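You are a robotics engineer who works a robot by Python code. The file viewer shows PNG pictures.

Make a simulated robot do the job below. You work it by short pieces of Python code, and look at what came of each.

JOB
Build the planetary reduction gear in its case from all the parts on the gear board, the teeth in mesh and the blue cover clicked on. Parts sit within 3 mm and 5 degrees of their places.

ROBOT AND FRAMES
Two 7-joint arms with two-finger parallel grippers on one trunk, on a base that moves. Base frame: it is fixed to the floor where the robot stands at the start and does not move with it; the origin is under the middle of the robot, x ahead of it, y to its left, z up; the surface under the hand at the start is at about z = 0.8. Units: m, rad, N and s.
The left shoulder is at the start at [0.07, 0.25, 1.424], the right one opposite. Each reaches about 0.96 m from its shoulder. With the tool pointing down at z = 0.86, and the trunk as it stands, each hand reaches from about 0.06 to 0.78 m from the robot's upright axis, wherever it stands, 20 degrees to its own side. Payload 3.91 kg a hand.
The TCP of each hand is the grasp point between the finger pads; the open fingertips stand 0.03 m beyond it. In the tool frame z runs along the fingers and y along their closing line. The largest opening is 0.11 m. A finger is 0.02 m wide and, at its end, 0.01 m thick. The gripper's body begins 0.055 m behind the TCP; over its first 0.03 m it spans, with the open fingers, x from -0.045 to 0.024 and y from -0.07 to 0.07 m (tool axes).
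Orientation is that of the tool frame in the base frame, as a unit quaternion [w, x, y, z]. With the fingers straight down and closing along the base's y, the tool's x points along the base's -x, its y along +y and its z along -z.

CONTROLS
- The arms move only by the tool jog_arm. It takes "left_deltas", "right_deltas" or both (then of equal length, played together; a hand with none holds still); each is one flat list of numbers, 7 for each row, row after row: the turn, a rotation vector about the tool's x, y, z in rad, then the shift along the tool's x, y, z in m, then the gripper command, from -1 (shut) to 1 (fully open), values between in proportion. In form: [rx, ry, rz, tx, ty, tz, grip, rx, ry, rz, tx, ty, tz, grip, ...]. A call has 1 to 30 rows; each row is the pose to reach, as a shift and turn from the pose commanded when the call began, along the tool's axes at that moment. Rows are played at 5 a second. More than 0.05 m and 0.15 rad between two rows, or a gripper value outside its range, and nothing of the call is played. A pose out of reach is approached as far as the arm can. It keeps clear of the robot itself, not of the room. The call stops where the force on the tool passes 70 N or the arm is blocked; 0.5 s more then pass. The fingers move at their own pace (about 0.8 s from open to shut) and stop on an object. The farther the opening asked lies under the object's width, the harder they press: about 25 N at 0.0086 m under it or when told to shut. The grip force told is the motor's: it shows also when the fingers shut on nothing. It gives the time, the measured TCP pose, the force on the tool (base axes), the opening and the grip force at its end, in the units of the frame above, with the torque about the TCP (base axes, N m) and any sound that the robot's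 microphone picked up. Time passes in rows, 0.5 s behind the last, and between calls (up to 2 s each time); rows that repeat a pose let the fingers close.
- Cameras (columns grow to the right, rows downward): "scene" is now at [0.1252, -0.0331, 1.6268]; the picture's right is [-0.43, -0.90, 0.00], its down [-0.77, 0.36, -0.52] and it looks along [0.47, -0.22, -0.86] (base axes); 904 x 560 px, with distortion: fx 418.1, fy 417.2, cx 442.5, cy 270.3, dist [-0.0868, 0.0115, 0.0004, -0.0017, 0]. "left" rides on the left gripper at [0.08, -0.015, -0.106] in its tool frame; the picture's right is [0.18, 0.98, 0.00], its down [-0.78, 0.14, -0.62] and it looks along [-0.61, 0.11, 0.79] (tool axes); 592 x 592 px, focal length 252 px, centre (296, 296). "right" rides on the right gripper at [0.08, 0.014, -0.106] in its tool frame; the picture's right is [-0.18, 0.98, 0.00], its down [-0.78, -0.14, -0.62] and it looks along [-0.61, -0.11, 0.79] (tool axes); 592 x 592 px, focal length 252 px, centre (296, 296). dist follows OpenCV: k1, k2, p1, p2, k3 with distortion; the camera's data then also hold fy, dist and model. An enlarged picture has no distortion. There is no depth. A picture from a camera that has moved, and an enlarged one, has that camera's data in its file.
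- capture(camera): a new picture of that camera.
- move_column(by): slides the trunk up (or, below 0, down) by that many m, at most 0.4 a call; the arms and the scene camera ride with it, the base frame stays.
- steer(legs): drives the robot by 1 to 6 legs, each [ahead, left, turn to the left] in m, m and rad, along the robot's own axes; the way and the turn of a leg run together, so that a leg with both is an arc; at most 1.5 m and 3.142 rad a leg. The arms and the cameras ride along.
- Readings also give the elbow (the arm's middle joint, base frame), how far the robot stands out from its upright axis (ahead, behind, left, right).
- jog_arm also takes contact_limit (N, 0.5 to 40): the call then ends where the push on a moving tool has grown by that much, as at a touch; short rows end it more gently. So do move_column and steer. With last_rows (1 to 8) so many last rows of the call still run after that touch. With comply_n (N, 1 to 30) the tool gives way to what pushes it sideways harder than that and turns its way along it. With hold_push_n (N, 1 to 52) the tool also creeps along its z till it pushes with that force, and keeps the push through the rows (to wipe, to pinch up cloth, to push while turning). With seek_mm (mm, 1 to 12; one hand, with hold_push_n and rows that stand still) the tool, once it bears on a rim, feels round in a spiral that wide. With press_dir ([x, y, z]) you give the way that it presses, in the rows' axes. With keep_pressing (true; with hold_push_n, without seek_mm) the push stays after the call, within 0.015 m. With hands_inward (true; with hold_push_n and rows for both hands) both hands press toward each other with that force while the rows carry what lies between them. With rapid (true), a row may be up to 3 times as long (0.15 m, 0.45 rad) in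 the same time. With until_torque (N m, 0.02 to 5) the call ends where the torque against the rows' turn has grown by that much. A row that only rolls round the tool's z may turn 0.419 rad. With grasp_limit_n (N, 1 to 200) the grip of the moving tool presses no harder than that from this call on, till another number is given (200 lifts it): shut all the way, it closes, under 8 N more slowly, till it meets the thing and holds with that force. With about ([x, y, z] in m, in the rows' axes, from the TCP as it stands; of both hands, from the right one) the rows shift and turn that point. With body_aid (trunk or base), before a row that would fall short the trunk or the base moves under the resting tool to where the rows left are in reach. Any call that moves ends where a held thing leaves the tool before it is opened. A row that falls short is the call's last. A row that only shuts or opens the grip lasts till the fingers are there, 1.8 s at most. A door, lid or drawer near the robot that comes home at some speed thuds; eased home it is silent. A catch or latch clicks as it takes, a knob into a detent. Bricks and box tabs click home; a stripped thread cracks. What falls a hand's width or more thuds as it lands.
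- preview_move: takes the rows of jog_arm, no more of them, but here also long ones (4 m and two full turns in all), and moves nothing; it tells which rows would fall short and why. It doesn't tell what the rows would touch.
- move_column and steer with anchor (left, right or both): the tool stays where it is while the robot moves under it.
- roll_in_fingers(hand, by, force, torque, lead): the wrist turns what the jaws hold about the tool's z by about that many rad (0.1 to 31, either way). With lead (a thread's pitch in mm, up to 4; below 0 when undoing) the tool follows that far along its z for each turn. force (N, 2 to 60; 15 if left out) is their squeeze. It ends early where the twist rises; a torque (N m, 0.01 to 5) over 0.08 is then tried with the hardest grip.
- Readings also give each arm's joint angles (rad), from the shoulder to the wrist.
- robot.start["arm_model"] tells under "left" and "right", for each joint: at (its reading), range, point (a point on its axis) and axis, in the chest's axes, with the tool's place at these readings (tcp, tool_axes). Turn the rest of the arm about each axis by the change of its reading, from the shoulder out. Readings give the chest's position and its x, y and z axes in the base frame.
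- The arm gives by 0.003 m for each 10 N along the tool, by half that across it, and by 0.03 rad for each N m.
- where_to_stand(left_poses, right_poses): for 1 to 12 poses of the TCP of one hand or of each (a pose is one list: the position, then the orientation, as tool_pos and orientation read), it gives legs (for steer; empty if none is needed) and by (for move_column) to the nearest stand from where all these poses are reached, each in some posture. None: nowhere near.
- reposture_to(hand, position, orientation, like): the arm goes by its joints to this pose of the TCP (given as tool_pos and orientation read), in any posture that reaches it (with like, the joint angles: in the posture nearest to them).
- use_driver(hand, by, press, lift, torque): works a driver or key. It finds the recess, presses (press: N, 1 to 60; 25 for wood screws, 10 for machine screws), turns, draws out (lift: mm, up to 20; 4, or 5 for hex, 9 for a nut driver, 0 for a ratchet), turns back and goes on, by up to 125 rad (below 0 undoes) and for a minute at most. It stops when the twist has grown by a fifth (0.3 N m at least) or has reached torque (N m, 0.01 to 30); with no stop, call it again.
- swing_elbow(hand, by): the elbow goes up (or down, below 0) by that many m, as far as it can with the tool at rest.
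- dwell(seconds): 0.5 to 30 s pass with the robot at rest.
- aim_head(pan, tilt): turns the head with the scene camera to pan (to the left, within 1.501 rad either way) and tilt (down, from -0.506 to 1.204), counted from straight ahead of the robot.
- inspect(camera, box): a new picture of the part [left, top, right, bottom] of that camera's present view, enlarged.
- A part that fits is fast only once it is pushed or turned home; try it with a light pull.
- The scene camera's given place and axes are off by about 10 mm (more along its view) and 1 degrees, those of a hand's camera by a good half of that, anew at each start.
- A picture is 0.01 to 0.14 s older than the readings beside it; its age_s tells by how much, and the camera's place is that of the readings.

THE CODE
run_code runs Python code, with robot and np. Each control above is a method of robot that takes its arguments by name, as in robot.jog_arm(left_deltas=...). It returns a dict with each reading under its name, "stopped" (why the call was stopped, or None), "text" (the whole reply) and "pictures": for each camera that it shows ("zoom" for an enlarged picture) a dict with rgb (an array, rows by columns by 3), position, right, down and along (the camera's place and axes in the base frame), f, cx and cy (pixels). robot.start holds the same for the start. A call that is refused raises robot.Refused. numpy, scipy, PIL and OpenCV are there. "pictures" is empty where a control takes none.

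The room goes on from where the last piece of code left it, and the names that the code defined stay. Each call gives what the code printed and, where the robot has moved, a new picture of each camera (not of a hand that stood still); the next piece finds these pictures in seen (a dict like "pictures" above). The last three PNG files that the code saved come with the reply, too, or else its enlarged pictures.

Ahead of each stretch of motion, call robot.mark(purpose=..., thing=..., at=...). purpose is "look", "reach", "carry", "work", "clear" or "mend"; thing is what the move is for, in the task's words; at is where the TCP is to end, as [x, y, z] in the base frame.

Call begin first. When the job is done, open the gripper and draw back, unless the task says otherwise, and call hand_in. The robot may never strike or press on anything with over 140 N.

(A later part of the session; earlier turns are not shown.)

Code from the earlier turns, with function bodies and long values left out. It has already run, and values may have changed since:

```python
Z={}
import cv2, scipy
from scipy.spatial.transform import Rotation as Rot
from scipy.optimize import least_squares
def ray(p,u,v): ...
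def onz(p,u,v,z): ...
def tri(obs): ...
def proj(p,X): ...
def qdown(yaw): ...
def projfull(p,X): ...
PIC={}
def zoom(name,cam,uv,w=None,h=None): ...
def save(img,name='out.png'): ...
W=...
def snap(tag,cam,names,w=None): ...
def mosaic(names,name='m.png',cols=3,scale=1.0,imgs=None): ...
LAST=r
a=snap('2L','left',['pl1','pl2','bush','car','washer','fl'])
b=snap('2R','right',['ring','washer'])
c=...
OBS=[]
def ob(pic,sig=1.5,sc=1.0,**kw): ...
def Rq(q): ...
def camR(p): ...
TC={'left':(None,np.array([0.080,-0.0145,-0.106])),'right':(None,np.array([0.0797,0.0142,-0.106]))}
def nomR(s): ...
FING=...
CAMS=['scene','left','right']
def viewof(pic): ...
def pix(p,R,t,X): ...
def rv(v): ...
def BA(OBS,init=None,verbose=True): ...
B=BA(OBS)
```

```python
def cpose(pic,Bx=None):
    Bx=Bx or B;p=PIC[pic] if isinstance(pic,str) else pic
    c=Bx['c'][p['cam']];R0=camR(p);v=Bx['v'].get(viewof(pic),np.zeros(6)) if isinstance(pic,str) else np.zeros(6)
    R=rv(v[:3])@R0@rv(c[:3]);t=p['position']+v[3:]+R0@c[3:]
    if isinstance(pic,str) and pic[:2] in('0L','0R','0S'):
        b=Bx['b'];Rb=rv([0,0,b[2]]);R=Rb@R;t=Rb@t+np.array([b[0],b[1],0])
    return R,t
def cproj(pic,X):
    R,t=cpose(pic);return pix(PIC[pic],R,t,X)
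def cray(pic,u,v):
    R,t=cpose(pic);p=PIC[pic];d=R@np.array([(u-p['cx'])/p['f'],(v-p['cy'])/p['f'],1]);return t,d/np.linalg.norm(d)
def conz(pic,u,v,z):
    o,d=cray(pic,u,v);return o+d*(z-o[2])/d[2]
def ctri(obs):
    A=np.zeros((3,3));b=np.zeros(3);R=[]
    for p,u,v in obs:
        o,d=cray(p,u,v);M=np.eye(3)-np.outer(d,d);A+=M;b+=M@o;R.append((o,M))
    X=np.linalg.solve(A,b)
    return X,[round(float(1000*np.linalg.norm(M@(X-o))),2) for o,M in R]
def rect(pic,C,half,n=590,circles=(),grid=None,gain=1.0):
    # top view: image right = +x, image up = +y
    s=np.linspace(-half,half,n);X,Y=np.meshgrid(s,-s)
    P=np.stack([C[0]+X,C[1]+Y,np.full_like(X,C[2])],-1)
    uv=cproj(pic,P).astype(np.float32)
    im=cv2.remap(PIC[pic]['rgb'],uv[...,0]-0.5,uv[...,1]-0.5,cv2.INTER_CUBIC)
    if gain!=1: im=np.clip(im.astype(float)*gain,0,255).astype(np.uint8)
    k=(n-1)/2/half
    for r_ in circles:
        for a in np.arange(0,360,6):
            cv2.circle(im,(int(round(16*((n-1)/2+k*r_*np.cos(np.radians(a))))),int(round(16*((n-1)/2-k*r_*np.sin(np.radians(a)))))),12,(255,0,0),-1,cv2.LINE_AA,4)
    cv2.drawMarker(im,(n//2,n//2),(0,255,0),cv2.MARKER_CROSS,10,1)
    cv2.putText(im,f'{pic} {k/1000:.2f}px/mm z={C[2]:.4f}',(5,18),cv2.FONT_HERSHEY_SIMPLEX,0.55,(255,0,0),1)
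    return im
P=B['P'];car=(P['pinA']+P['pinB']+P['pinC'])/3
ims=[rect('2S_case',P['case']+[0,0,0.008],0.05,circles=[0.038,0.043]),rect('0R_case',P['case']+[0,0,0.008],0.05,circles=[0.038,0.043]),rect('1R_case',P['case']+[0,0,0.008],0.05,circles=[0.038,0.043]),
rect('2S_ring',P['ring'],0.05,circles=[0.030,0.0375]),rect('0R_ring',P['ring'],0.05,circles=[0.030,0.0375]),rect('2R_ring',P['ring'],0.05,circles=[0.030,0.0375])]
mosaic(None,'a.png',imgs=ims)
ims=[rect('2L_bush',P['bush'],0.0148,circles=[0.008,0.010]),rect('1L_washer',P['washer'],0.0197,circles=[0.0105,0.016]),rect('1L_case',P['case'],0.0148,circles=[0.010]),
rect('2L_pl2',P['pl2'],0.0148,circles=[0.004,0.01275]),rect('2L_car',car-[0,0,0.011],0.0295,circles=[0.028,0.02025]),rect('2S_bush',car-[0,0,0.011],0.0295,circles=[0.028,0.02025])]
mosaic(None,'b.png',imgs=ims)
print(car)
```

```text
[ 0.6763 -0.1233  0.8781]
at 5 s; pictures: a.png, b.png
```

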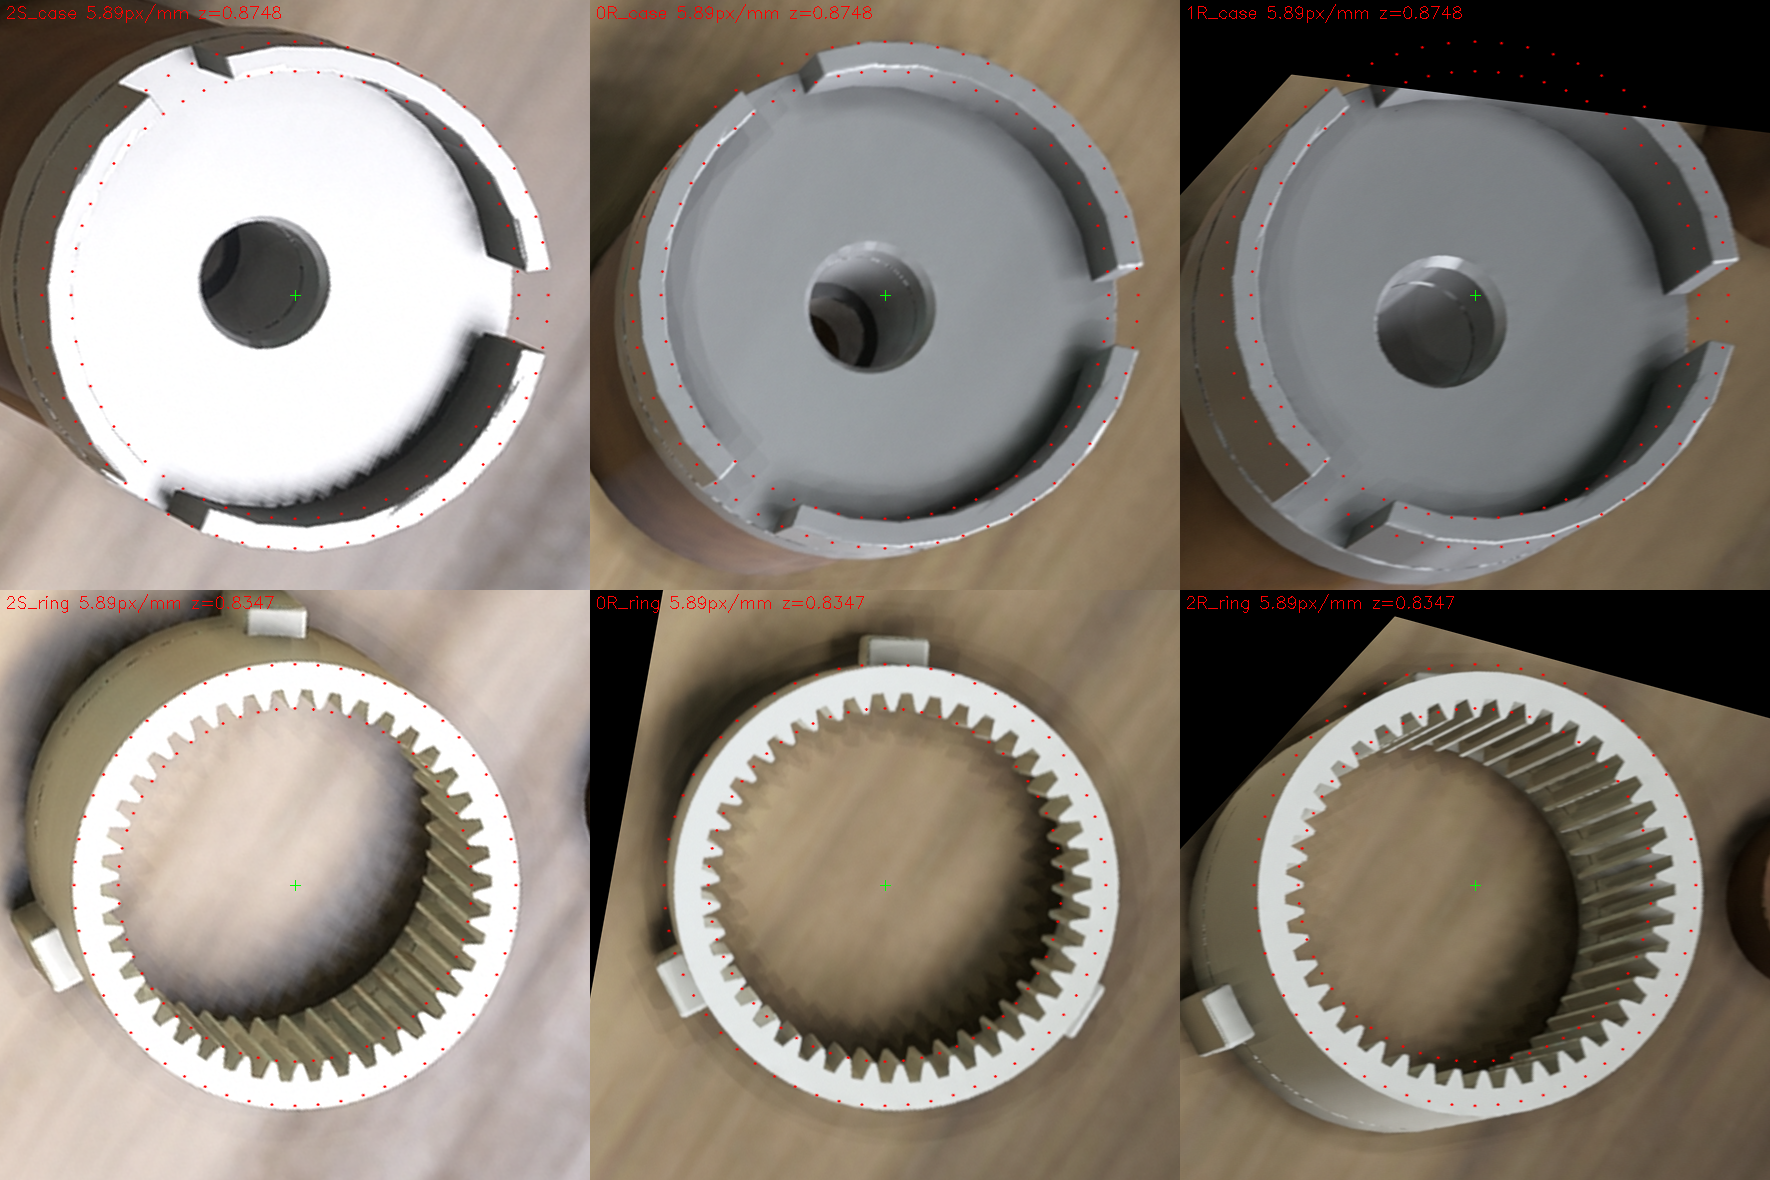

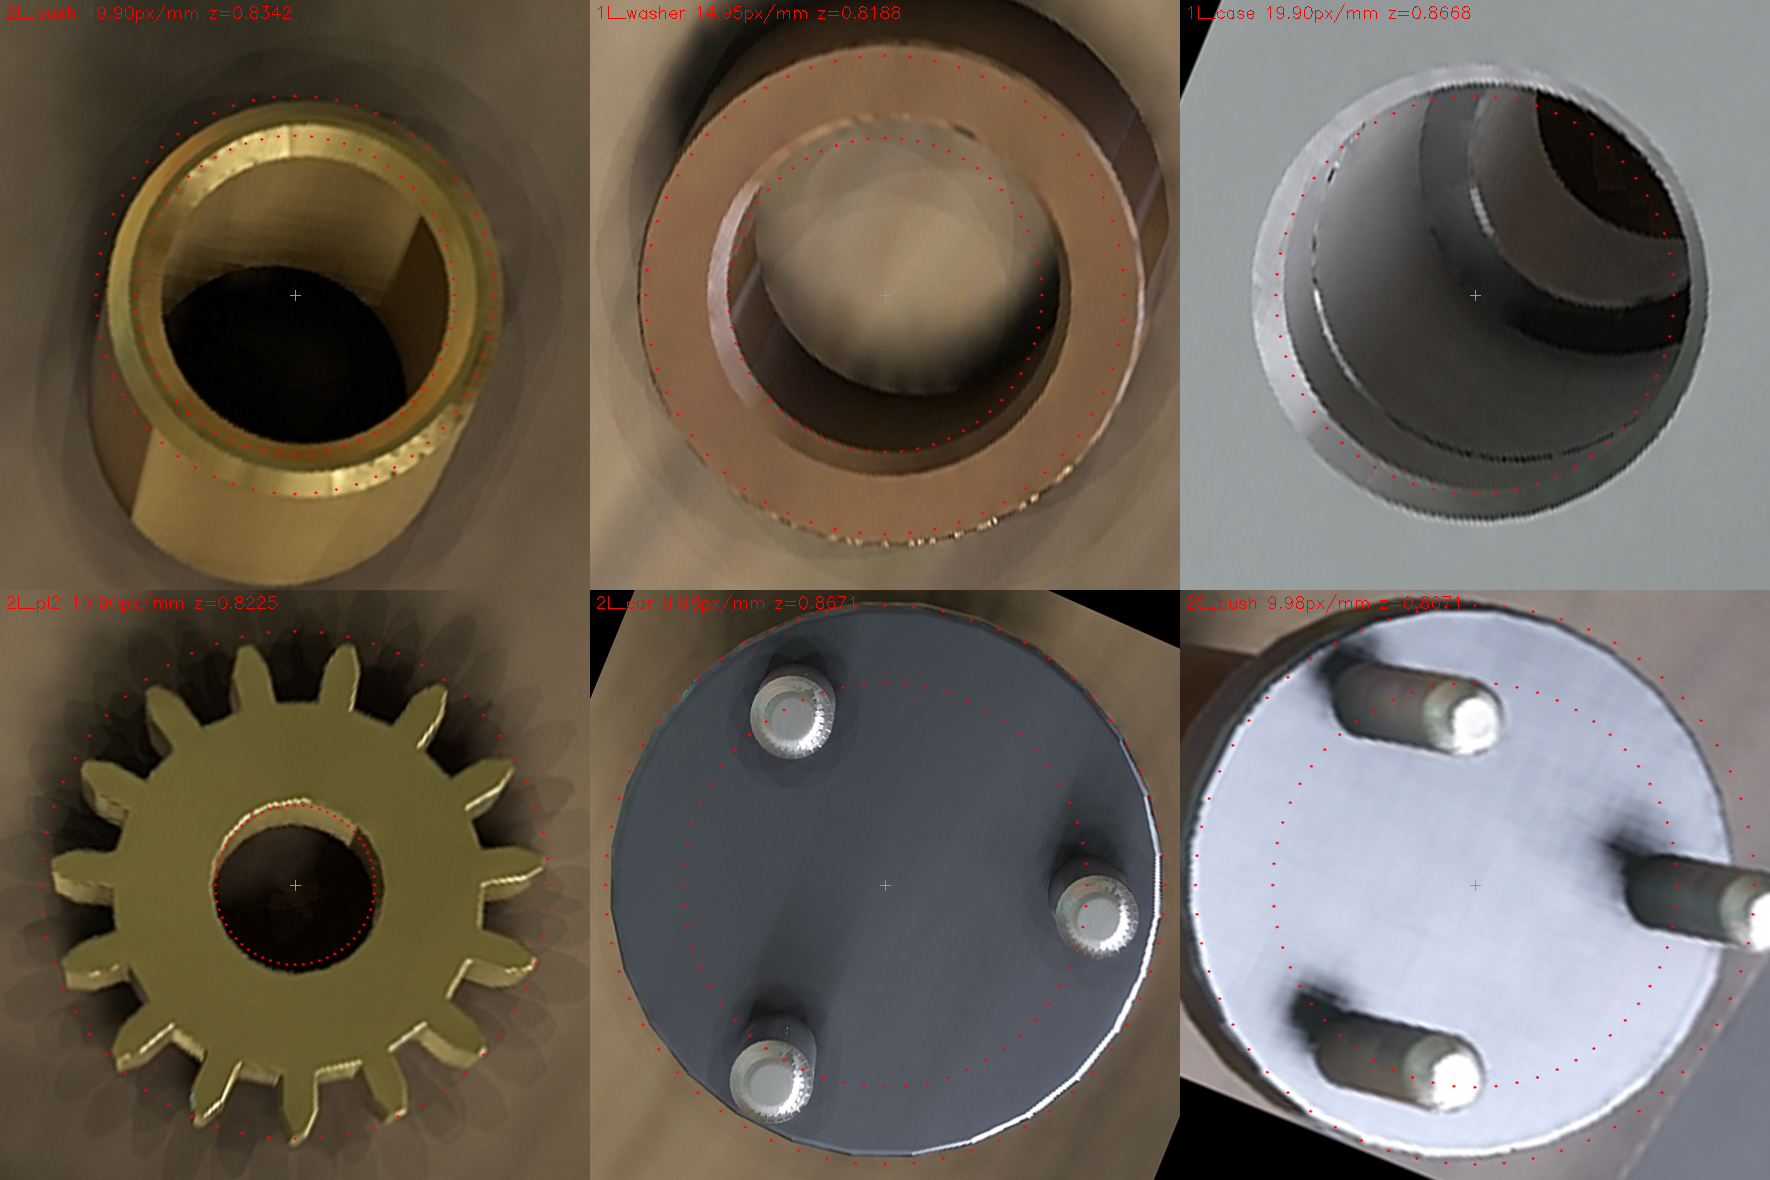

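```python
def circ(C,r,n=72):
    a=np.linspace(0,2*np.pi,n,endpoint=False);return np.asarray(C)+r*np.stack([np.cos(a),np.sin(a),0*a],1)
COL=[(255,0,0),(0,255,0),(0,255,255),(255,0,255),(255,255,0),(255,255,255)]
def over(pic,circles=(),centre=None,size=200,out=590,gain=1.0,pts=(),n=48):
    im=PIC[pic]['rgb']
    uv=cproj(pic,centre) if len(centre)==3 else np.array(centre,float)
    k=out/size;o=uv-size/2
    M=np.array([[k,0,(0.5-o[0])*k-0.5],[0,k,(0.5-o[1])*k-0.5]])
    im=cv2.warpAffine(im,M,(out,out),flags=cv2.INTER_CUBIC)
    if gain!=1: im=(255*(im/255.)**(1/gain)).astype(np.uint8)
    for i,(C,r_) in enumerate(circles):
        for q in (cproj(pic,circ(C,r_,n))-o)*k-0.5:
            if np.all(np.abs(q)<5000): cv2.circle(im,(int(q[0]*16),int(q[1]*16)),16,COL[i%6],-1,cv2.LINE_AA,4)
    for i,X in enumerate(pts):
        q=(cproj(pic,X)-o)*k-0.5;cv2.drawMarker(im,(int(round(q[0])),int(round(q[1]))),COL[i%6],cv2.MARKER_CROSS,9,1)
    cv2.putText(im,f'{pic} o=({o[0]:.1f},{o[1]:.1f}) k={k:.2f}',(5,18),cv2.FONT_HERSHEY_SIMPLEX,0.55,(255,0,0),1)
    return im
dz=lambda d:np.array([0,0,d])
cc=[(P['case'],0.0115),(P['case']-dz(0.018),0.0102),(P['case']-dz(0.022),0.0102)]
bb=[(P['bush']-dz(0.0012),0.01),(P['bush']-dz(0.023),0.01)]
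ims=[over('1L_case',cc,P['case'],200,gain=1.6),over('0R_case',cc,P['case'],130,gain=1.6),over('2S_case',cc,P['case'],110,gain=1.6),
over('0L_pl',bb,P['bush']-dz(.01),170),over('2S_bush',bb,P['bush']-dz(.01),120),over('0R_pl',bb,P['bush']-dz(.01),170)]
mosaic(None,'a.png',imgs=ims)
ww=[(P['washer'],0.0168),(P['washer']-dz(0.008),0.0168)]
pp=[(P['pl2'],0.0125),(P['pl2']-dz(0.012),0.0125)]
ca=[(car-dz(0.013),0.02775),(car-dz(0.017),0.02775),(np.r_[car[:2],0.8105],0.017)]
cv_=[(P['cover'],0.013),(P['cover']-dz(0.012),0.042),(P['cover']-dz(0.023),0.042)]
su=[(P['sun'],0.006),(P['sun']-dz(0.033),0.0105),(P['sun']-dz(0.045),0.0105)]
ri=[(P['ring'],0.038),(P['ring']-dz(0.024),0.038)]
ims=[over('2S_ring',ww,P['washer'],140),over('2S_bush',pp,P['pl2'],120),over('2S_case',ca,car-dz(0.035),260,gain=1.4),over('2S_cover',cv_,P['cover']-dz(.01),320),over('2S_cover',su,P['sun']-dz(.02),150),over('2S_ring',ri,P['ring']-dz(.01),300)]
mosaic(None,'b.png',imgs=ims)
```

```text
at 5 s; pictures: a.png, b.png
```

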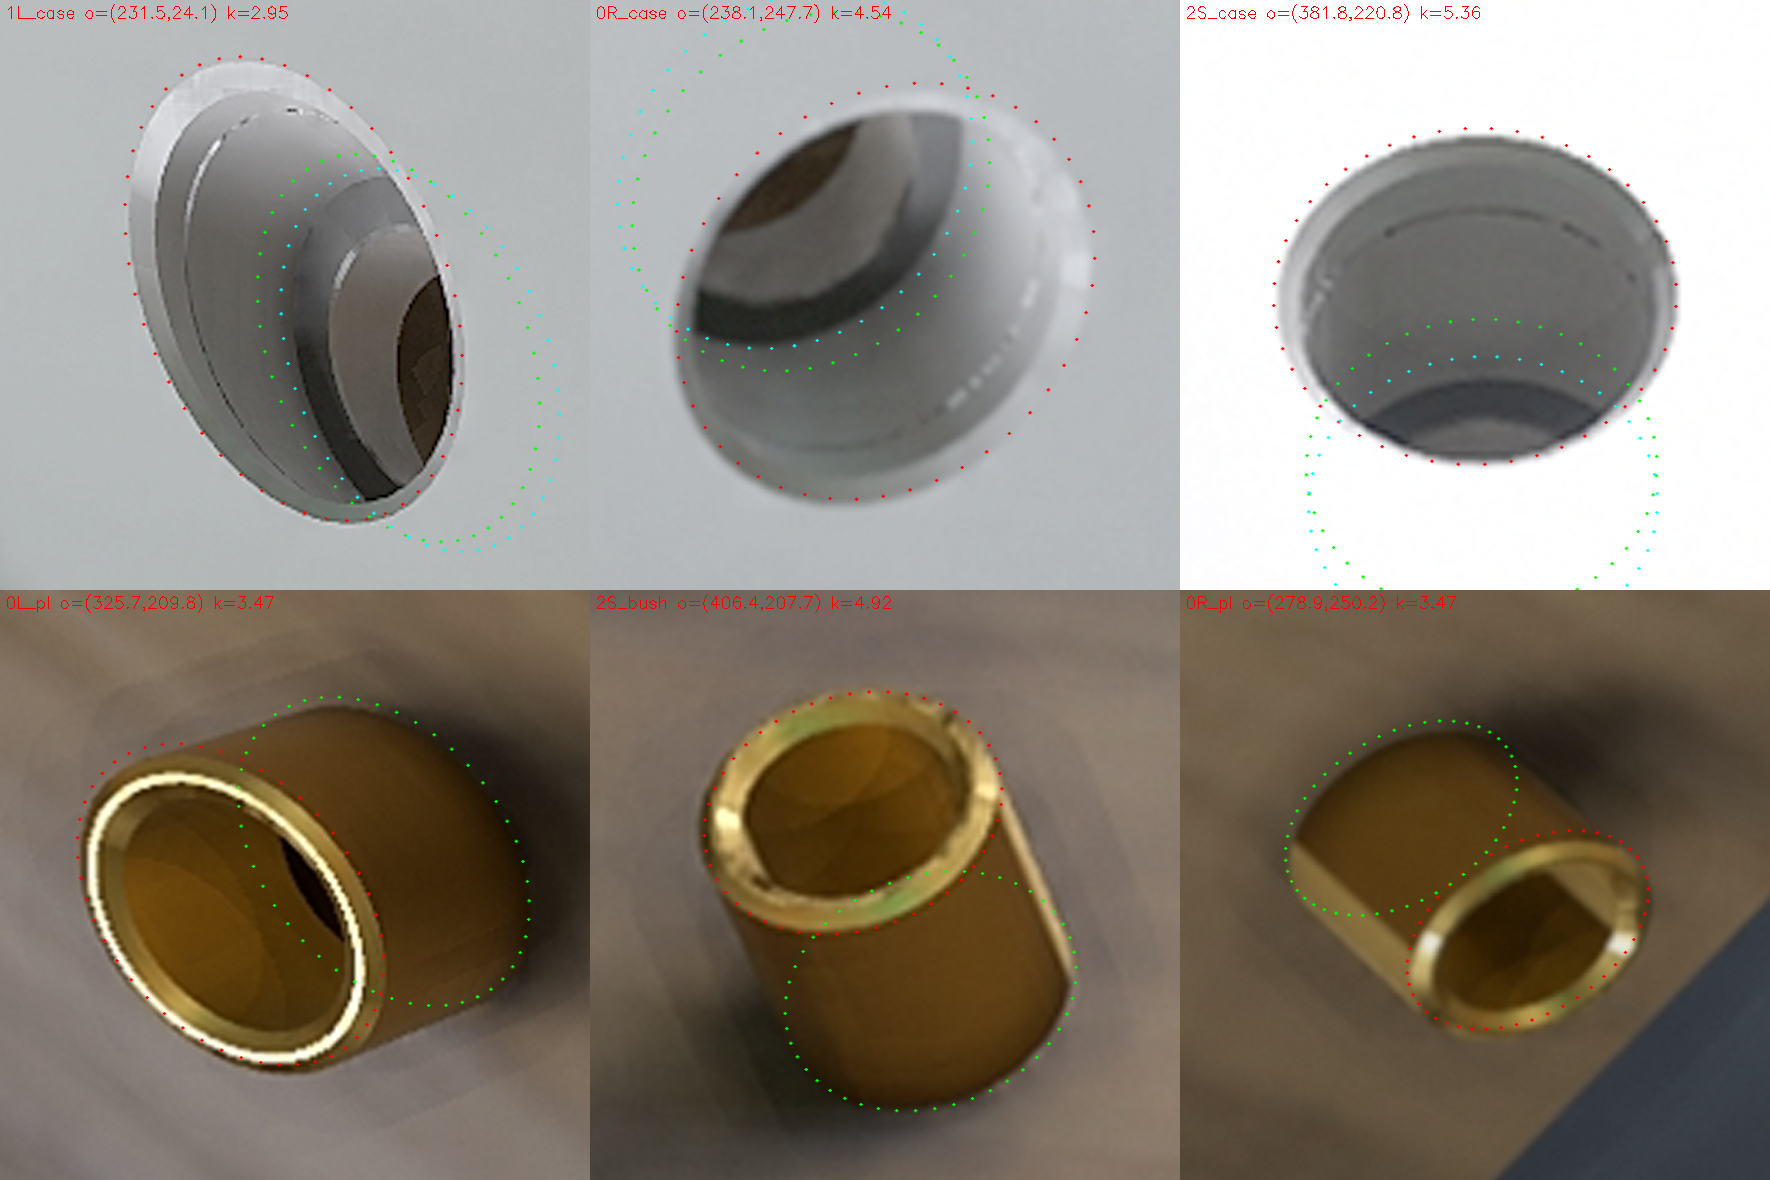

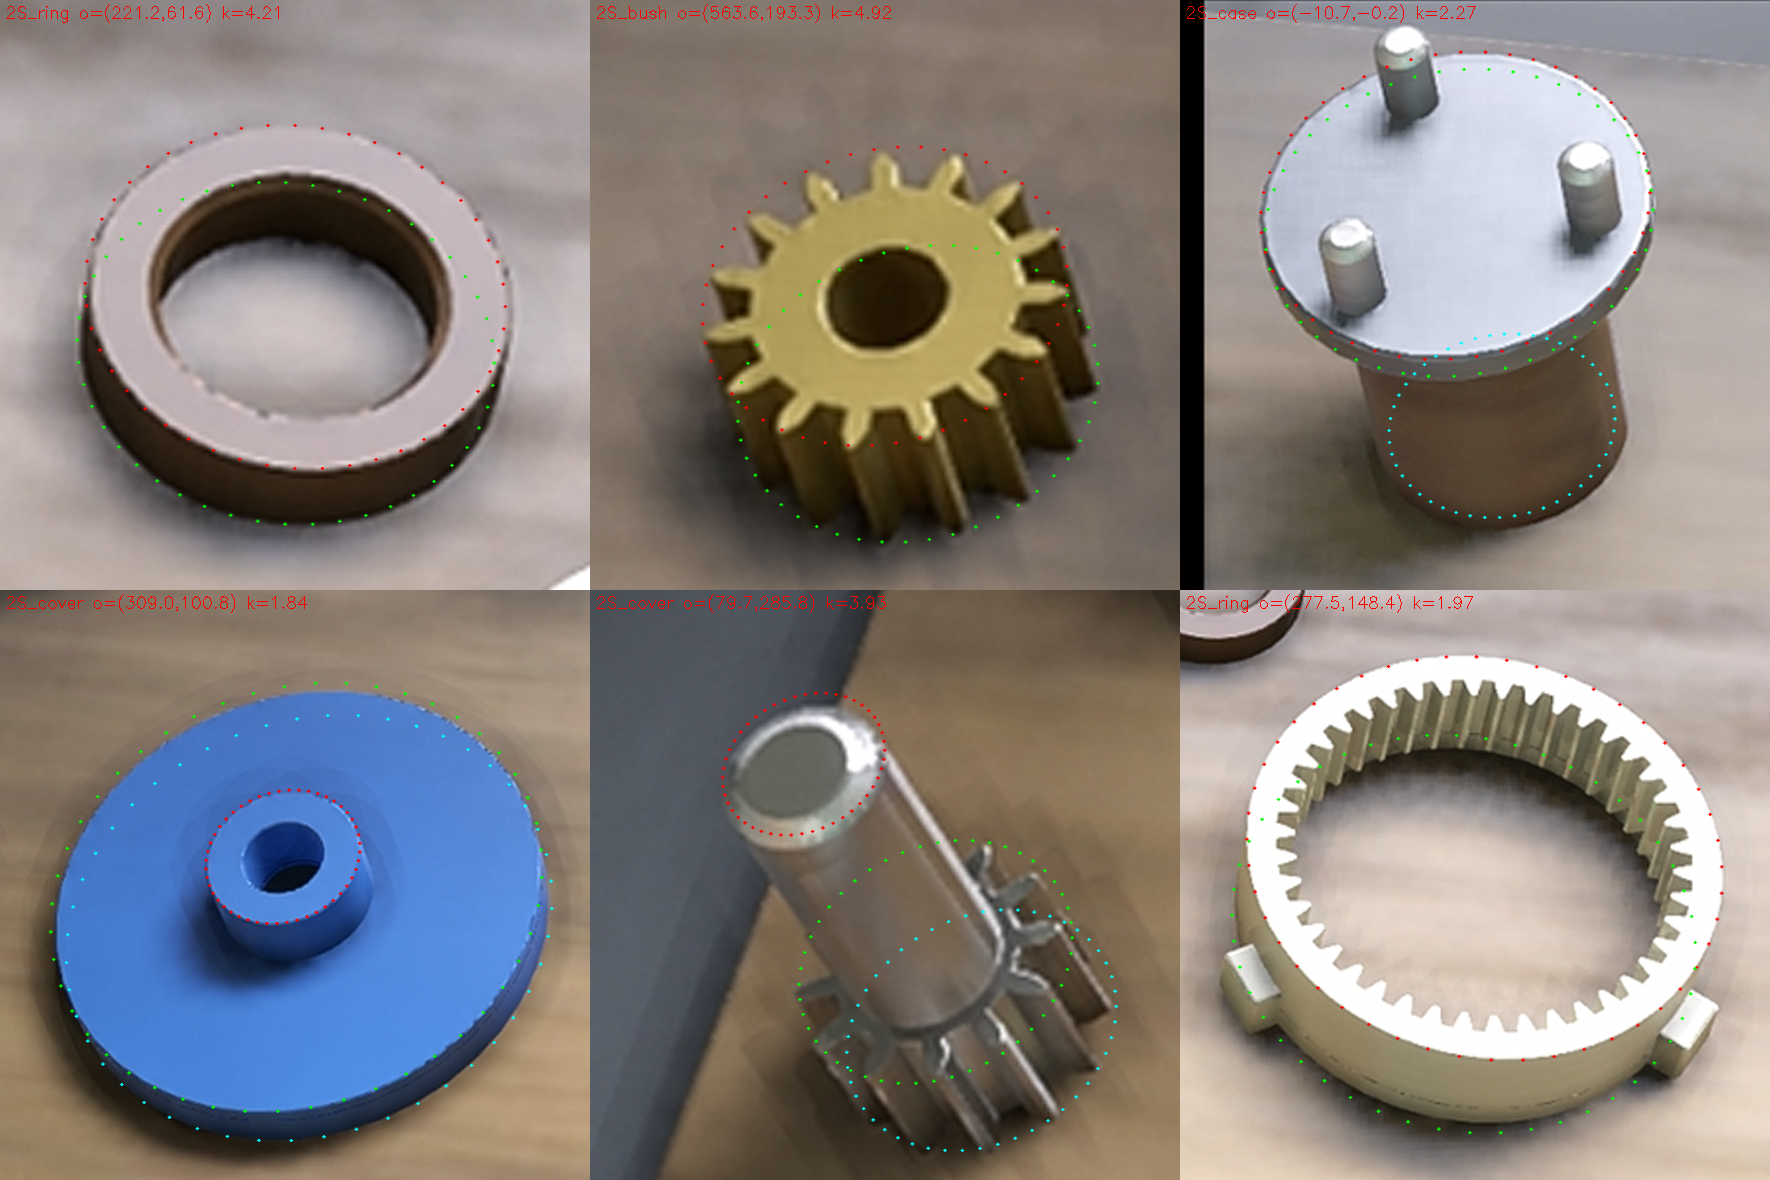

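```python
GRIP={'left':0.11,'right':0.11}
def Rdown(yaw): return Rot.from_euler('z',yaw).as_matrix()@np.diag([-1.,1,-1])
def tool(h,rd=None):
    rd=rd or LAST;return Rq(rd[h+'_orientation']),np.array(rd[h+'_tool_pos'],float)
def yawof(R): return np.arctan2(-R[1,0],-R[0,0])
def g2(w): return float(np.clip(2*w/0.11-1,-1,1))
def pathpts(pts,rad=0.03,n=12):
    pts=[np.array(p,float) for p in pts];out=[pts[0]]
    for i in range(1,len(pts)-1):
        a,b,c=pts[i-1:i+2];la,lc=np.linalg.norm(b-a),np.linalg.norm(c-b)
        r_=rad[i-1] if hasattr(rad,'__len__') else rad
        ra=min(r_,la*(0.9 if i==1 else 0.5));rc=min(r_,lc*(0.9 if i==len(pts)-2 else 0.5))
        p0=b+(a-b)/la*ra;p2=b+(c-b)/lc*rc
        for t in np.linspace(0,1,n): out.append((1-t)**2*p0+2*t*(1-t)*b+t*t*p2)
    out.append(pts[-1]);return np.array(out)
def plan(h,way,yaw=None,w=None,v=0.16,n=None,rad=0.03,R1=None,rot=(0,1),gr=(0,1),start=None,ease=True):
    R0,p0=start or tool(h)
    if R1 is None: R1=Rdown(yaw) if yaw is not None else R0
    pp=pathpts([p0]+list(way),rad);s=np.r_[0,np.cumsum(np.linalg.norm(np.diff(pp,axis=0),axis=1))];L=s[-1]
    rvv=Rot.from_matrix(R0.T@R1).as_rotvec();ang=np.linalg.norm(rvv)
    if n is None: n=int(max(2,np.ceil(L/(v*0.2))+1,np.ceil(ang/0.085/(rot[1]-rot[0]))+1))
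    t=np.arange(1,n+1)/n
    if ease:
        a=0.25;u=np.where(t<a,t*t/(2*a),np.where(t>1-a,(1-a)-(1-t)**2/(2*a),t-a/2))/(1-a)
    else: u=t
    w0=GRIP[h];w1=w0 if w is None else w
    rows=[]
    for ui in u:
        p=np.array([np.interp(ui*L,s,pp[:,k]) for k in range(3)]) if L>1e-9 else p0
        fr=np.clip((ui-rot[0])/(rot[1]-rot[0]),0,1);fg=np.clip((ui-gr[0])/(gr[1]-gr[0]),0,1)
        rows.append(np.r_[rvv*fr,R0.T@(p-p0),g2(w0+(w1-w0)*fg)])
    return np.array(rows)
def show(r,hs):
    print('t',r['clock'],'stopped:',r['stopped'])
    for h in hs:
        R,p=tool(h,r);tilt=np.degrees(R[:2,2])
        print(' ',h,p,'yaw %.4f'%yawof(R),'tilt',tilt.round(2),'F',r[h+'_wrist_force'],'M',r[h+'_moment'],'w',r[h+'_grip_width'],'gf',r[h+'_grip_force'])
    known=('clock','left_','right_','trunk','robot x','stands','chest','head')
    for l in r['text'].split('\n'):
        if l.strip() and not l.startswith(known): print('  >',l)
def run(left=None,right=None,hold=0,**kw):
    global LAST
    a={};hs=[]
    for h,rows in (('left',left),('right',right)):
        if rows is None: continue
        rows=np.array(rows,float)
        if hold: rows=np.vstack([rows]+[rows[-1:]]*hold)
        a[h+'_deltas']=[float(x) for x in rows.ravel()];hs.append(h)
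    r=robot.jog_arm(**a,**kw);LAST=r
    for h in hs: GRIP[h]=(a[h+'_deltas'][-1]+1)*0.055
    show(r,hs);return r
def prev(left=None,right=None):
    a={h+'_deltas':[float(x) for x in np.array(rows).ravel()] for h,rows in (('left',left),('right',right)) if rows is not None}
    print(robot.preview_move(**a)['text'])
YL=-0.57
tgt=np.array([0.700,-0.0006,0.895])
rows=plan('left',[tgt+dz(0.05),tgt],yaw=YL,w=0.042,rad=0.05)
print(rows);prev(left=rows)
```

```text
[[ 0.0001 -0.0001  0.0001  0.0073  0.0041  0.0052  0.9327]
 [ 0.0003 -0.0005  0.0005  0.0288  0.016   0.0205  0.7351]
 [ 0.0005 -0.001   0.001   0.0545  0.0302  0.0387  0.4996]
 [ 0.0008 -0.0015  0.0014  0.0793  0.044   0.0582  0.2641]
 [ 0.0011 -0.0019  0.0019  0.0973  0.054   0.0856  0.0286]
 [ 0.0013 -0.0023  0.0023  0.1031  0.0572  0.1136 -0.1691]
 [ 0.0014 -0.0025  0.0024  0.1032  0.0573  0.1234 -0.2364]]
every row is in reach
at 5 s; pictures: scene
```

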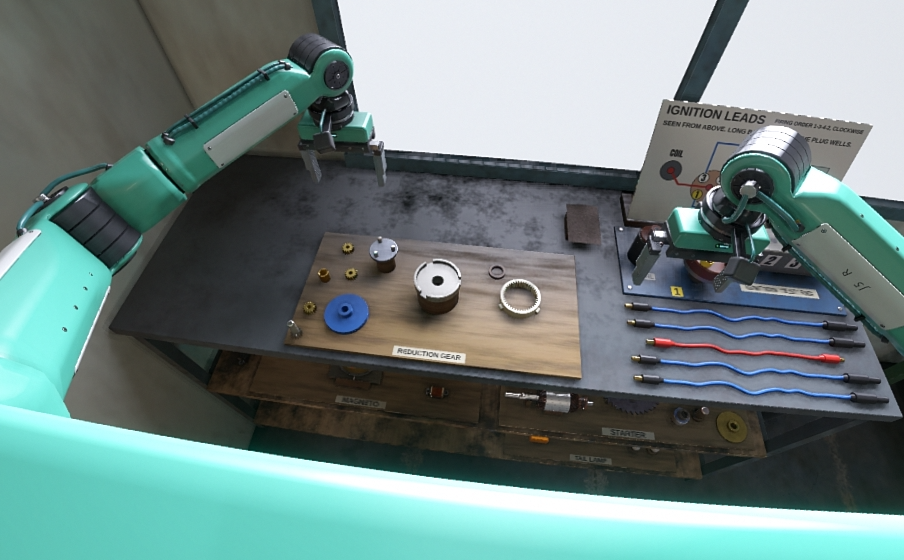

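```python
W.update({k:v.copy() for k,v in B['P'].items()});W['car']=car-dz(0.013)
READ={}
robot.mark(purpose='reach',thing='bronze bush',at=[0.700,-0.0006,0.854])
r=run(left=rows);READ['3']=r
a=snap('3L','left',['bush','pl1','pl2','pl3','pinA','pinB','cover','fl'])
mosaic(a,'a.png',cols=3)
for n in a: print(n,cproj(n,W[n[3:]]))
```

```text
t 7.8 stopped: None
  left [0.7006 0.0004 0.8948] yaw -0.5676 tilt [0.21 0.3 ] F [0.3, -0.2, 0.1] M [0.0, 0.0, 0.01] w 0.0417 gf 0.1
  > left joints allow a turn about the tool's z of: [3.84, -2.793]
3L_bush [324.5501 308.6483]
3L_pl1 [327.2462 295.5464]
3L_pl2 [335.6169 311.1488]
3L_pl3 [322.5652 342.3105]
3L_pinA [376.0031 295.6007]
3L_pinB [363.5034 289.6785]
3L_cover [361.9881 361.9447]
3L_fl [310.5117 296.3031]
at 8 s; pictures: scene, left, a.png
```

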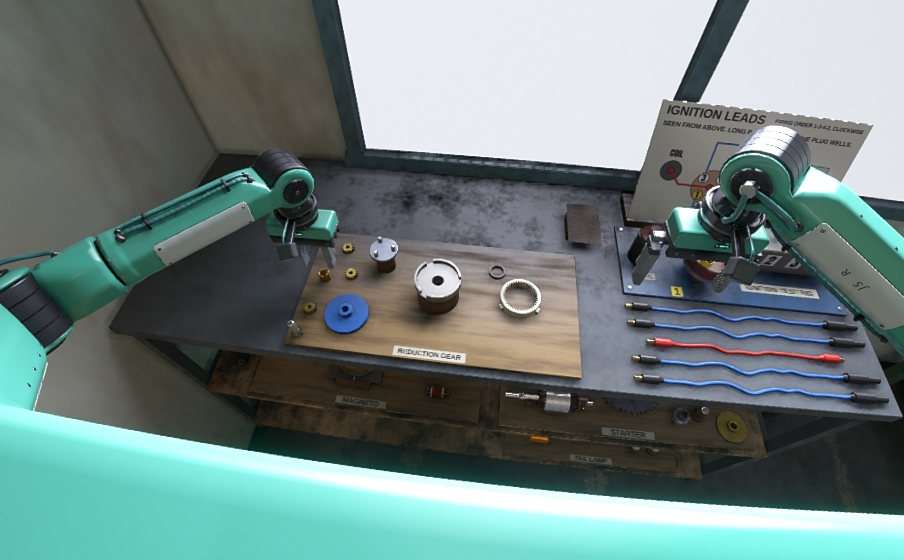

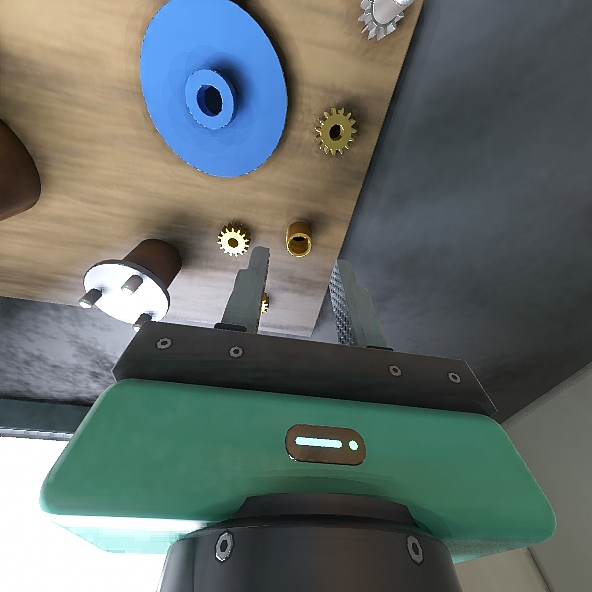

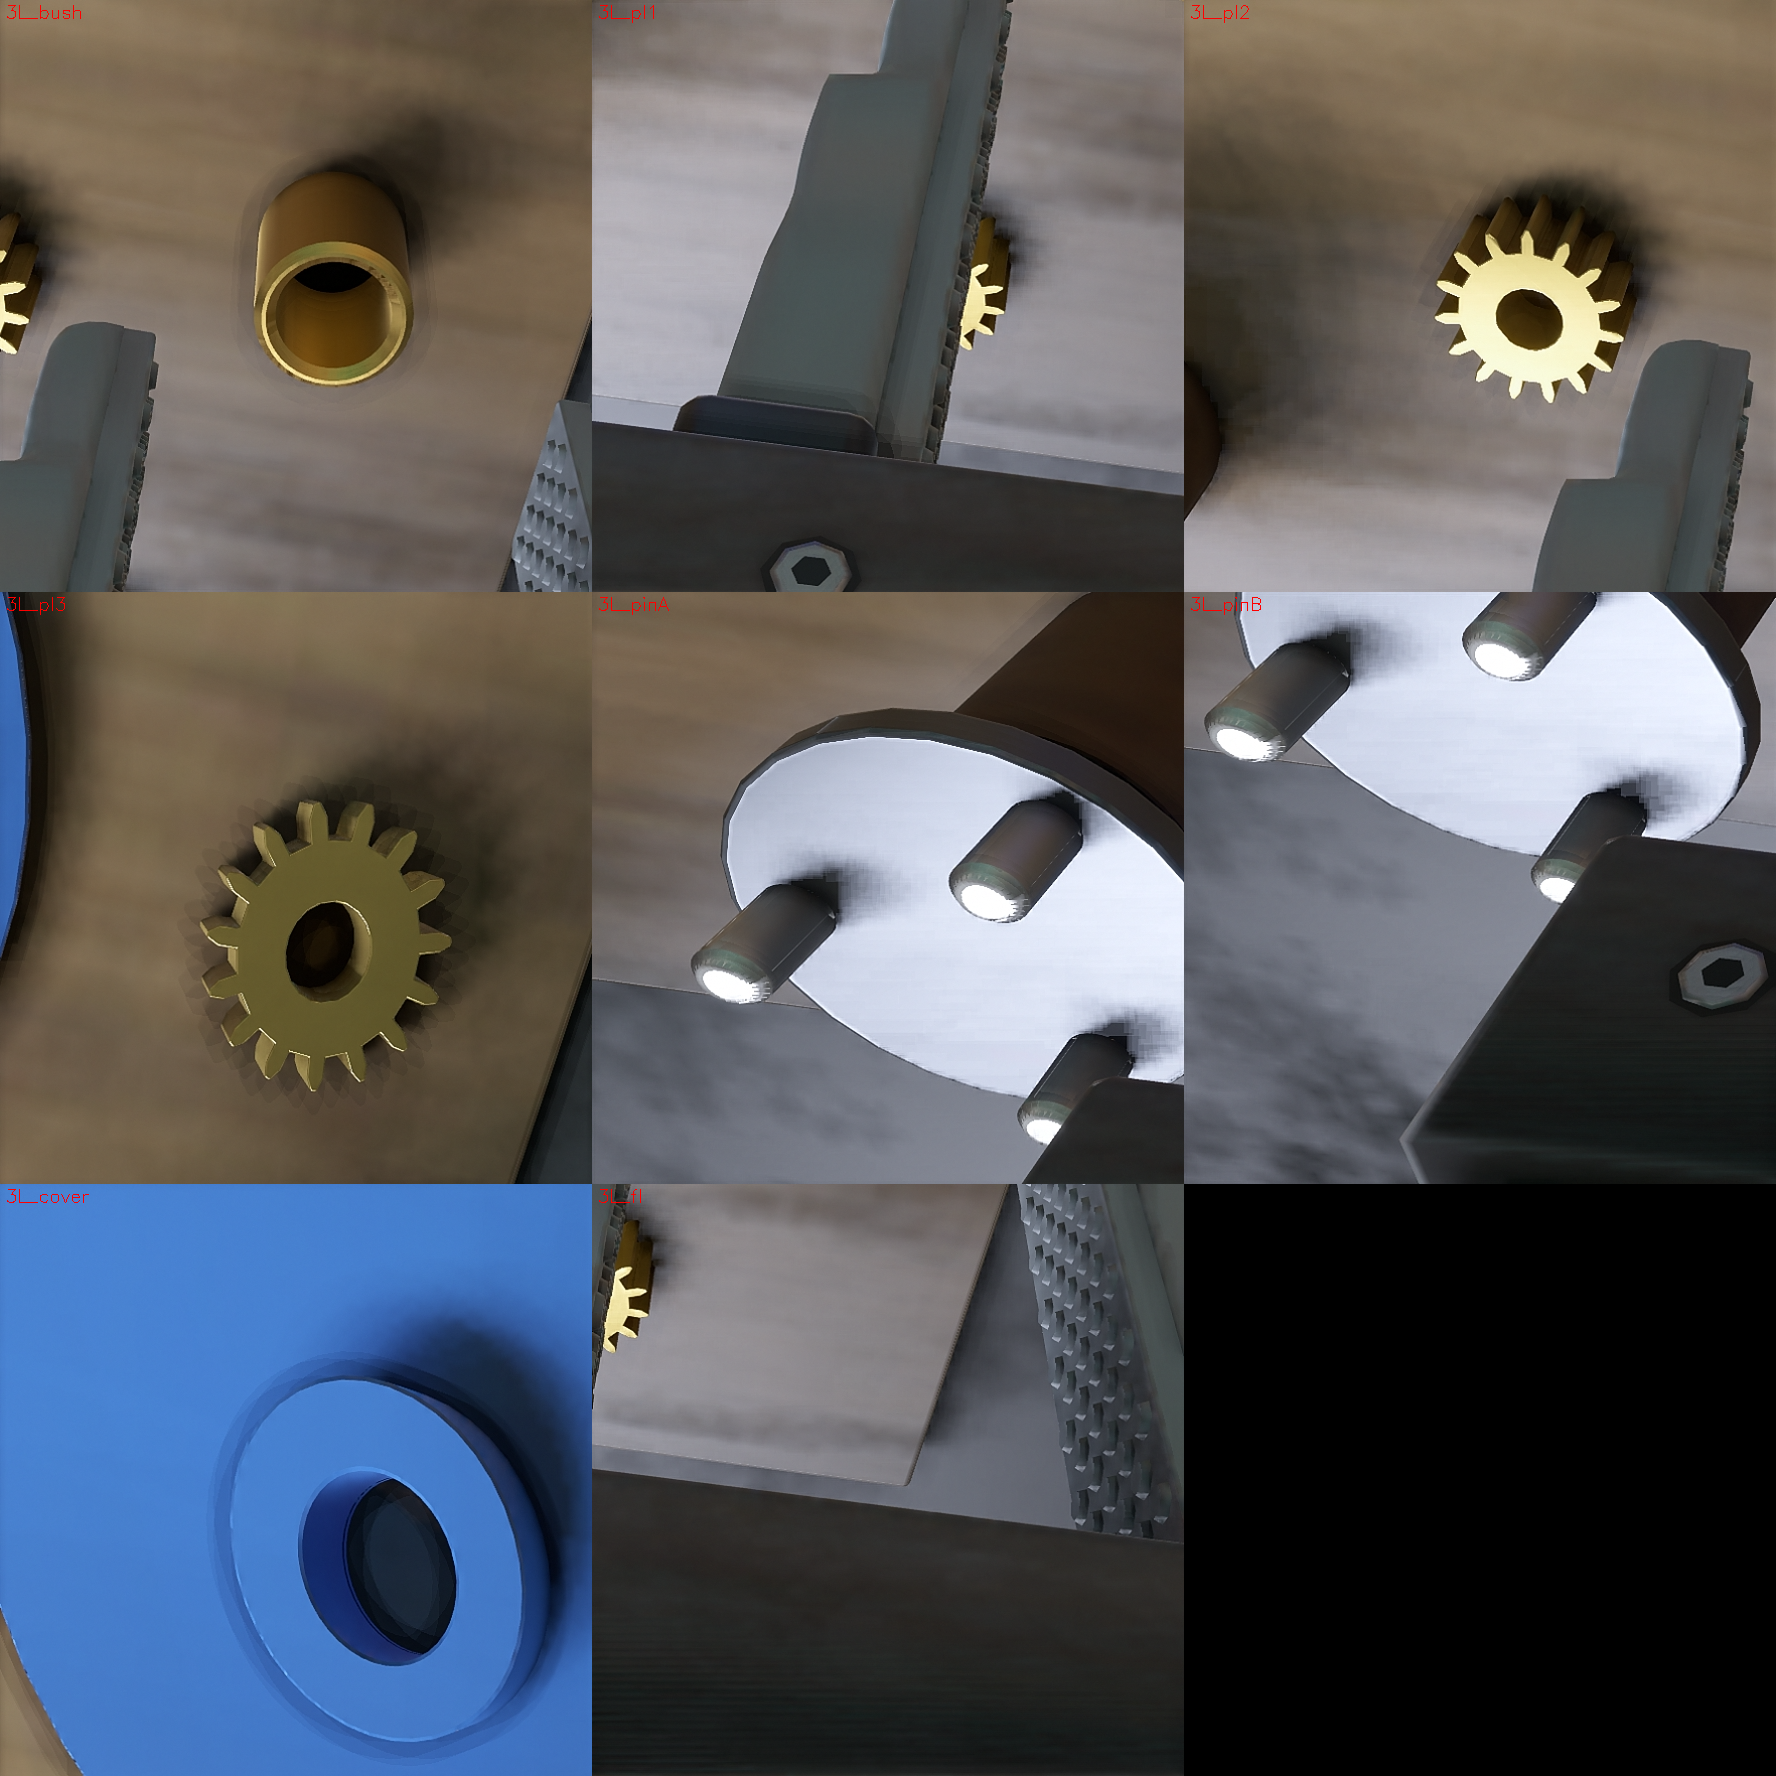

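```python
for n in ['1L_full','2L_full','3L_full','1R_full','2R_full','1S_full','2S_full']:
    p=PIC[n];print(n,p['position'],p['right'],p['along'])
for c in ('scene','right','left'):
    p=robot.capture(camera=c)['pictures'][c];print(c,p['position'],p['right'],p['along'])
print(READ['3']['text'])
def toolcam(p):
    Rn,tn=TC[p['cam']];R=camR(p)@Rn.T;return R,p['position']-R@tn
for n in ['1L_full','2L_full','3L_full','1R_full','2R_full']:
    R,t=toolcam(PIC[n]);print(n,t,yawof(R),np.degrees(R[:2,2]))
ob('3L_bush',bush=(332,319.5));ob('3L_pl2',pl2=(345,319.5));ob('3L_pl3',pl3=(328.5,360));ob('3L_pinA',sig=2,pinA=(395,310),pinC=(136,394));ob('3L_cover',sig=2.5,cover=(377,375));ob('3L_fl',sig=2.5,fl=(316,300))
B=BA(OBS,B['P'])
for k,v in B['v'].items(): print(k,v*1000)
```

```text
1L_full [ 0.6819 -0.0749  1.2425] [0.3789 0.9255 0.0007] [ 0.5689 -0.2325 -0.7888]
2L_full [ 0.6812 -0.0734  1.1237] [0.3794 0.9253 0.0006] [ 0.5679 -0.2324 -0.7896]
3L_full [0.6256 0.0314 1.0002] [0.3791 0.9253 0.0036] [ 0.5729 -0.2317 -0.7862]
1R_full [ 0.2603 -0.4067  1.2619] [0.6787 0.7344 0.0007] [ 0.4513 -0.4163 -0.7893]
2R_full [ 0.2605 -0.4064  1.142 ] [0.6787 0.7344 0.0017] [ 0.4511 -0.415  -0.7901]
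1S_full [ 0.1788 -0.0117  1.6324] [-0.4339 -0.9009 -0.0008] [ 0.5214 -0.2504 -0.8158]
2S_full [ 0.1781 -0.0111  1.5134] [-0.4339 -0.901  -0.0008] [ 0.5216 -0.2505 -0.8156]
scene [ 0.1781 -0.0106  1.5134] [-0.4338 -0.901  -0.0005] [ 0.5216 -0.2507 -0.8155]
right [ 0.2624 -0.4065  1.1415] [ 0.6796  0.7335 -0.0009] [ 0.4498 -0.4178 -0.7894]
left [0.6256 0.0314 1.0002] [0.3791 0.9253 0.0036] [ 0.5729 -0.2317 -0.7862]
clock: 7.8
left_tool_pos: [0.7006, 0.0004, 0.8948]
left_orientation: [0.001, 0.28, 0.96, 0.003]
left_wrist_force: [0.3, -0.2, 0.1]
left_moment: [0.0, 0.0, 0.01]
left_grip_width: 0.0417
left_grip_force: 0.1
left_joint angles: [0.801, 0.827, -1.066, 1.679, 1.065, -1.52, 0.733]
left_elbow: [0.5813, 0.3559, 1.1131]
right_tool_pos: [0.3198, -0.461, 1.0344]
right_orientation: [0.0, 0.279, 0.96, 0.0]
right_wrist_force: [-0.8, 0.0, 0.1]
right_moment: [-0.03, 0.02, 0.03]
right_grip_width: 0.1101
right_grip_force: 0.0
right_joint angles: [0.778, 0.932, -0.805, 2.054, -1.932, 1.836, -2.244]
right_elbow: [-0.0277, -0.5586, 1.1395]
left joints allow a turn about the tool's z of: [3.84, -2.793]
trunk travel left (down, up): [-0.739, 0.201]
robot x, y, heading: [0.0583, 0.0522, -0.569]
stands out: [0.625, 0.29, 0.618, 0.648]
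chest position: [0.062, 0.0536, 1.3047]
chest axes: [[0.8431, -0.5377, -0.0034], [0.5377, 0.8431, 0.0001], [0.0029, -0.0019, 1.0]]
head pan, tilt: [0.119, 0.949]
1L_full [ 0.7572 -0.1057  1.1365] -0.5681301431885808 [0.028  0.0296]
2L_full [ 0.7564 -0.1042  1.0176] -0.5685949005664883 [-0.0364  0.0511]
3L_full [0.7014 0.0007 0.8946] -0.5683248770805157 [0.3214 0.0904]
1R_full [ 0.32   -0.4618  1.1559] -0.5665341027886014 [0.0066 0.0482]
2R_full [ 0.3202 -0.4613  1.0359] -0.5665731319978161 [-0.0071  0.1429]
cost 22.30259229121624 290
cam [[-0.0061 -0.0086  0.0067  0.0068  0.0052  0.0044]
 [-0.0004 -0.0037 -0.0021 -0.0025 -0.0003 -0.0065]
 [ 0.0006 -0.0019 -0.0022  0.0008 -0.0019  0.0031]] 
sd [[0.0029 0.0033 0.002  0.0027 0.0024 0.0017]
 [0.0025 0.0023 0.0016 0.0005 0.0006 0.0013]
 [0.0033 0.0021 0.0016 0.0004 0.0007 0.0013]] 
base [ 0.0004 -0.0002 -0.0001] fing [0.0096 0.03   0.055 ]
bush [ 0.7013 -0.0005  0.834 ] [0.8427 0.5107 1.5216]
case [ 0.5642 -0.1867  0.8661] [0.8349 0.6033 1.5284]
cover [ 0.6028 -0.0129  0.8333] [0.8077 0.5429 1.5571]
fl [ 0.8243 -0.0347  0.8083] [1.0885 0.6457 1.6506]
fr [ 0.529  -0.4871  0.8083] [1.4812 1.7253 1.6626]
nl [0.5991 0.113  0.8083] [0.8953 0.6246 1.6499]
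pinA [ 0.6682 -0.105   0.878 ] [0.7774 0.5002 1.4466]
pinB [ 0.6976 -0.1244  0.8779] [0.8039 0.5214 1.4562]
pinC [ 0.6662 -0.1401  0.878 ] [0.7893 0.535  1.4494]
pl1 [ 0.7507 -0.0652  0.822 ] [0.9071 0.5722 1.5283]
pl2 [ 0.6848 -0.0502  0.822 ] [0.8401 0.5264 1.5248]
pl3 [0.6449 0.0471 0.822 ] [0.8322 0.5341 1.535 ]
ring [ 0.4833 -0.321   0.8336] [1.1513 0.8169 2.105 ]
sun [0.6039 0.0835 0.856 ] [0.8493 0.5724 1.5896]
washer [ 0.5625 -0.3171  0.8178] [1.0009 0.692  1.6317]
0L [-0.8977 -0.4111 -0.0357  0.0875 -0.2161 -0.0413]
0R [ 0.5773 -0.4945  0.3702  0.0357  0.1824  0.0928]
0S [ 0.2292  0.0661  0.1899 -0.1129  0.0272  0.1502]
1L [ 1.8582  0.3871  0.369  -0.034   0.4897  0.1541]
1R [ 0.0487  0.5478 -0.0298 -0.0741  0.0106 -0.0698]
1S [ 0.0656 -0.1464 -0.077   0.0407 -0.0167  0.0038]
2L [-0.9173 -0.5582  0.6175  0.5959 -0.1631 -0.0905]
2R [-0.3357  0.2568 -0.1916 -0.0124 -0.1032 -0.0629]
2S [-0.1612  0.0844 -0.1315  0.0674 -0.0268 -0.1568]
3L [ 0.2067  0.0313 -1.4719 -0.5932 -0.1399  0.0216]
at 8 s; pictures: none, as the robot has not moved
```

```python
def toolpose(pic):
    # best estimate of the tool's pose for that picture, consistent with cpose
    p=PIC[pic];h=p['cam'];c=B['c'][h];Rn,tn=TC[h]
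    Rc,tc=Rn@rv(c[:3]),tn+Rn@c[3:]
    R,t=cpose(pic);Rt=R@Rc.T;return Rt,t-Rt@tc
def now(h):
    p=dict(robot.capture(camera=h)['pictures'][h]);p['cam']=h
    R1,p1=toolcam(p);R2,p2=tool(h)
    return Rot.from_matrix(np.array([R1,R2])).mean().as_matrix(),(p1+p2)/2
def state(h,pic):
    # position consistent with the picture, orientation averaged
    return now(h)[0],toolpose(pic)[1]
print(toolpose('3L_bush')[1],now('left')[1],conz('3L_bush',332,319.5,0.834))
X=conz('3L_bush',332,319.5,0.834)
rows=plan('left',[[X[0],X[1],0.854]],yaw=YL,n=4,start=state('left','3L_bush'))
last=rows[-1].copy();last[6]=-1
rows=np.vstack([rows,last,last])
robot.mark(purpose='reach',thing='bronze bush',at=[float(X[0]),float(X[1]),0.854])
r=run(left=rows);READ['4']=r
a=snap('4L','left',['bush','pl2','pl3','cover'])+snap('4S','scene',['bush'])
mosaic(a,'a.png',cols=3)
for n in a: print(n,cproj(n,B['P'][n[3:]]))
```

```text
[0.7008 0.0005 0.8946] [0.701  0.0006 0.8947] [ 0.7013 -0.0006  0.834 ]
t 9.7 stopped: None
  left [ 0.7002 -0.0024  0.8529] yaw -0.5676 tilt [-0.36 -0.01] F [-0.3, -0.3, 1.1] M [0.03, 0.01, -0.04] w 0.0187 gf 25.4
  > left joints allow a turn about the tool's z of: [3.84, -3.316]
4L_bush [328.35   315.0988]
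4L_pl2 [352.4358 312.2141]
4L_pl3 [324.4967 369.1683]
4L_cover [403.6074 391.3746]
4S_bush [454.6701 256.0639]
at 10 s; pictures: scene, left
```

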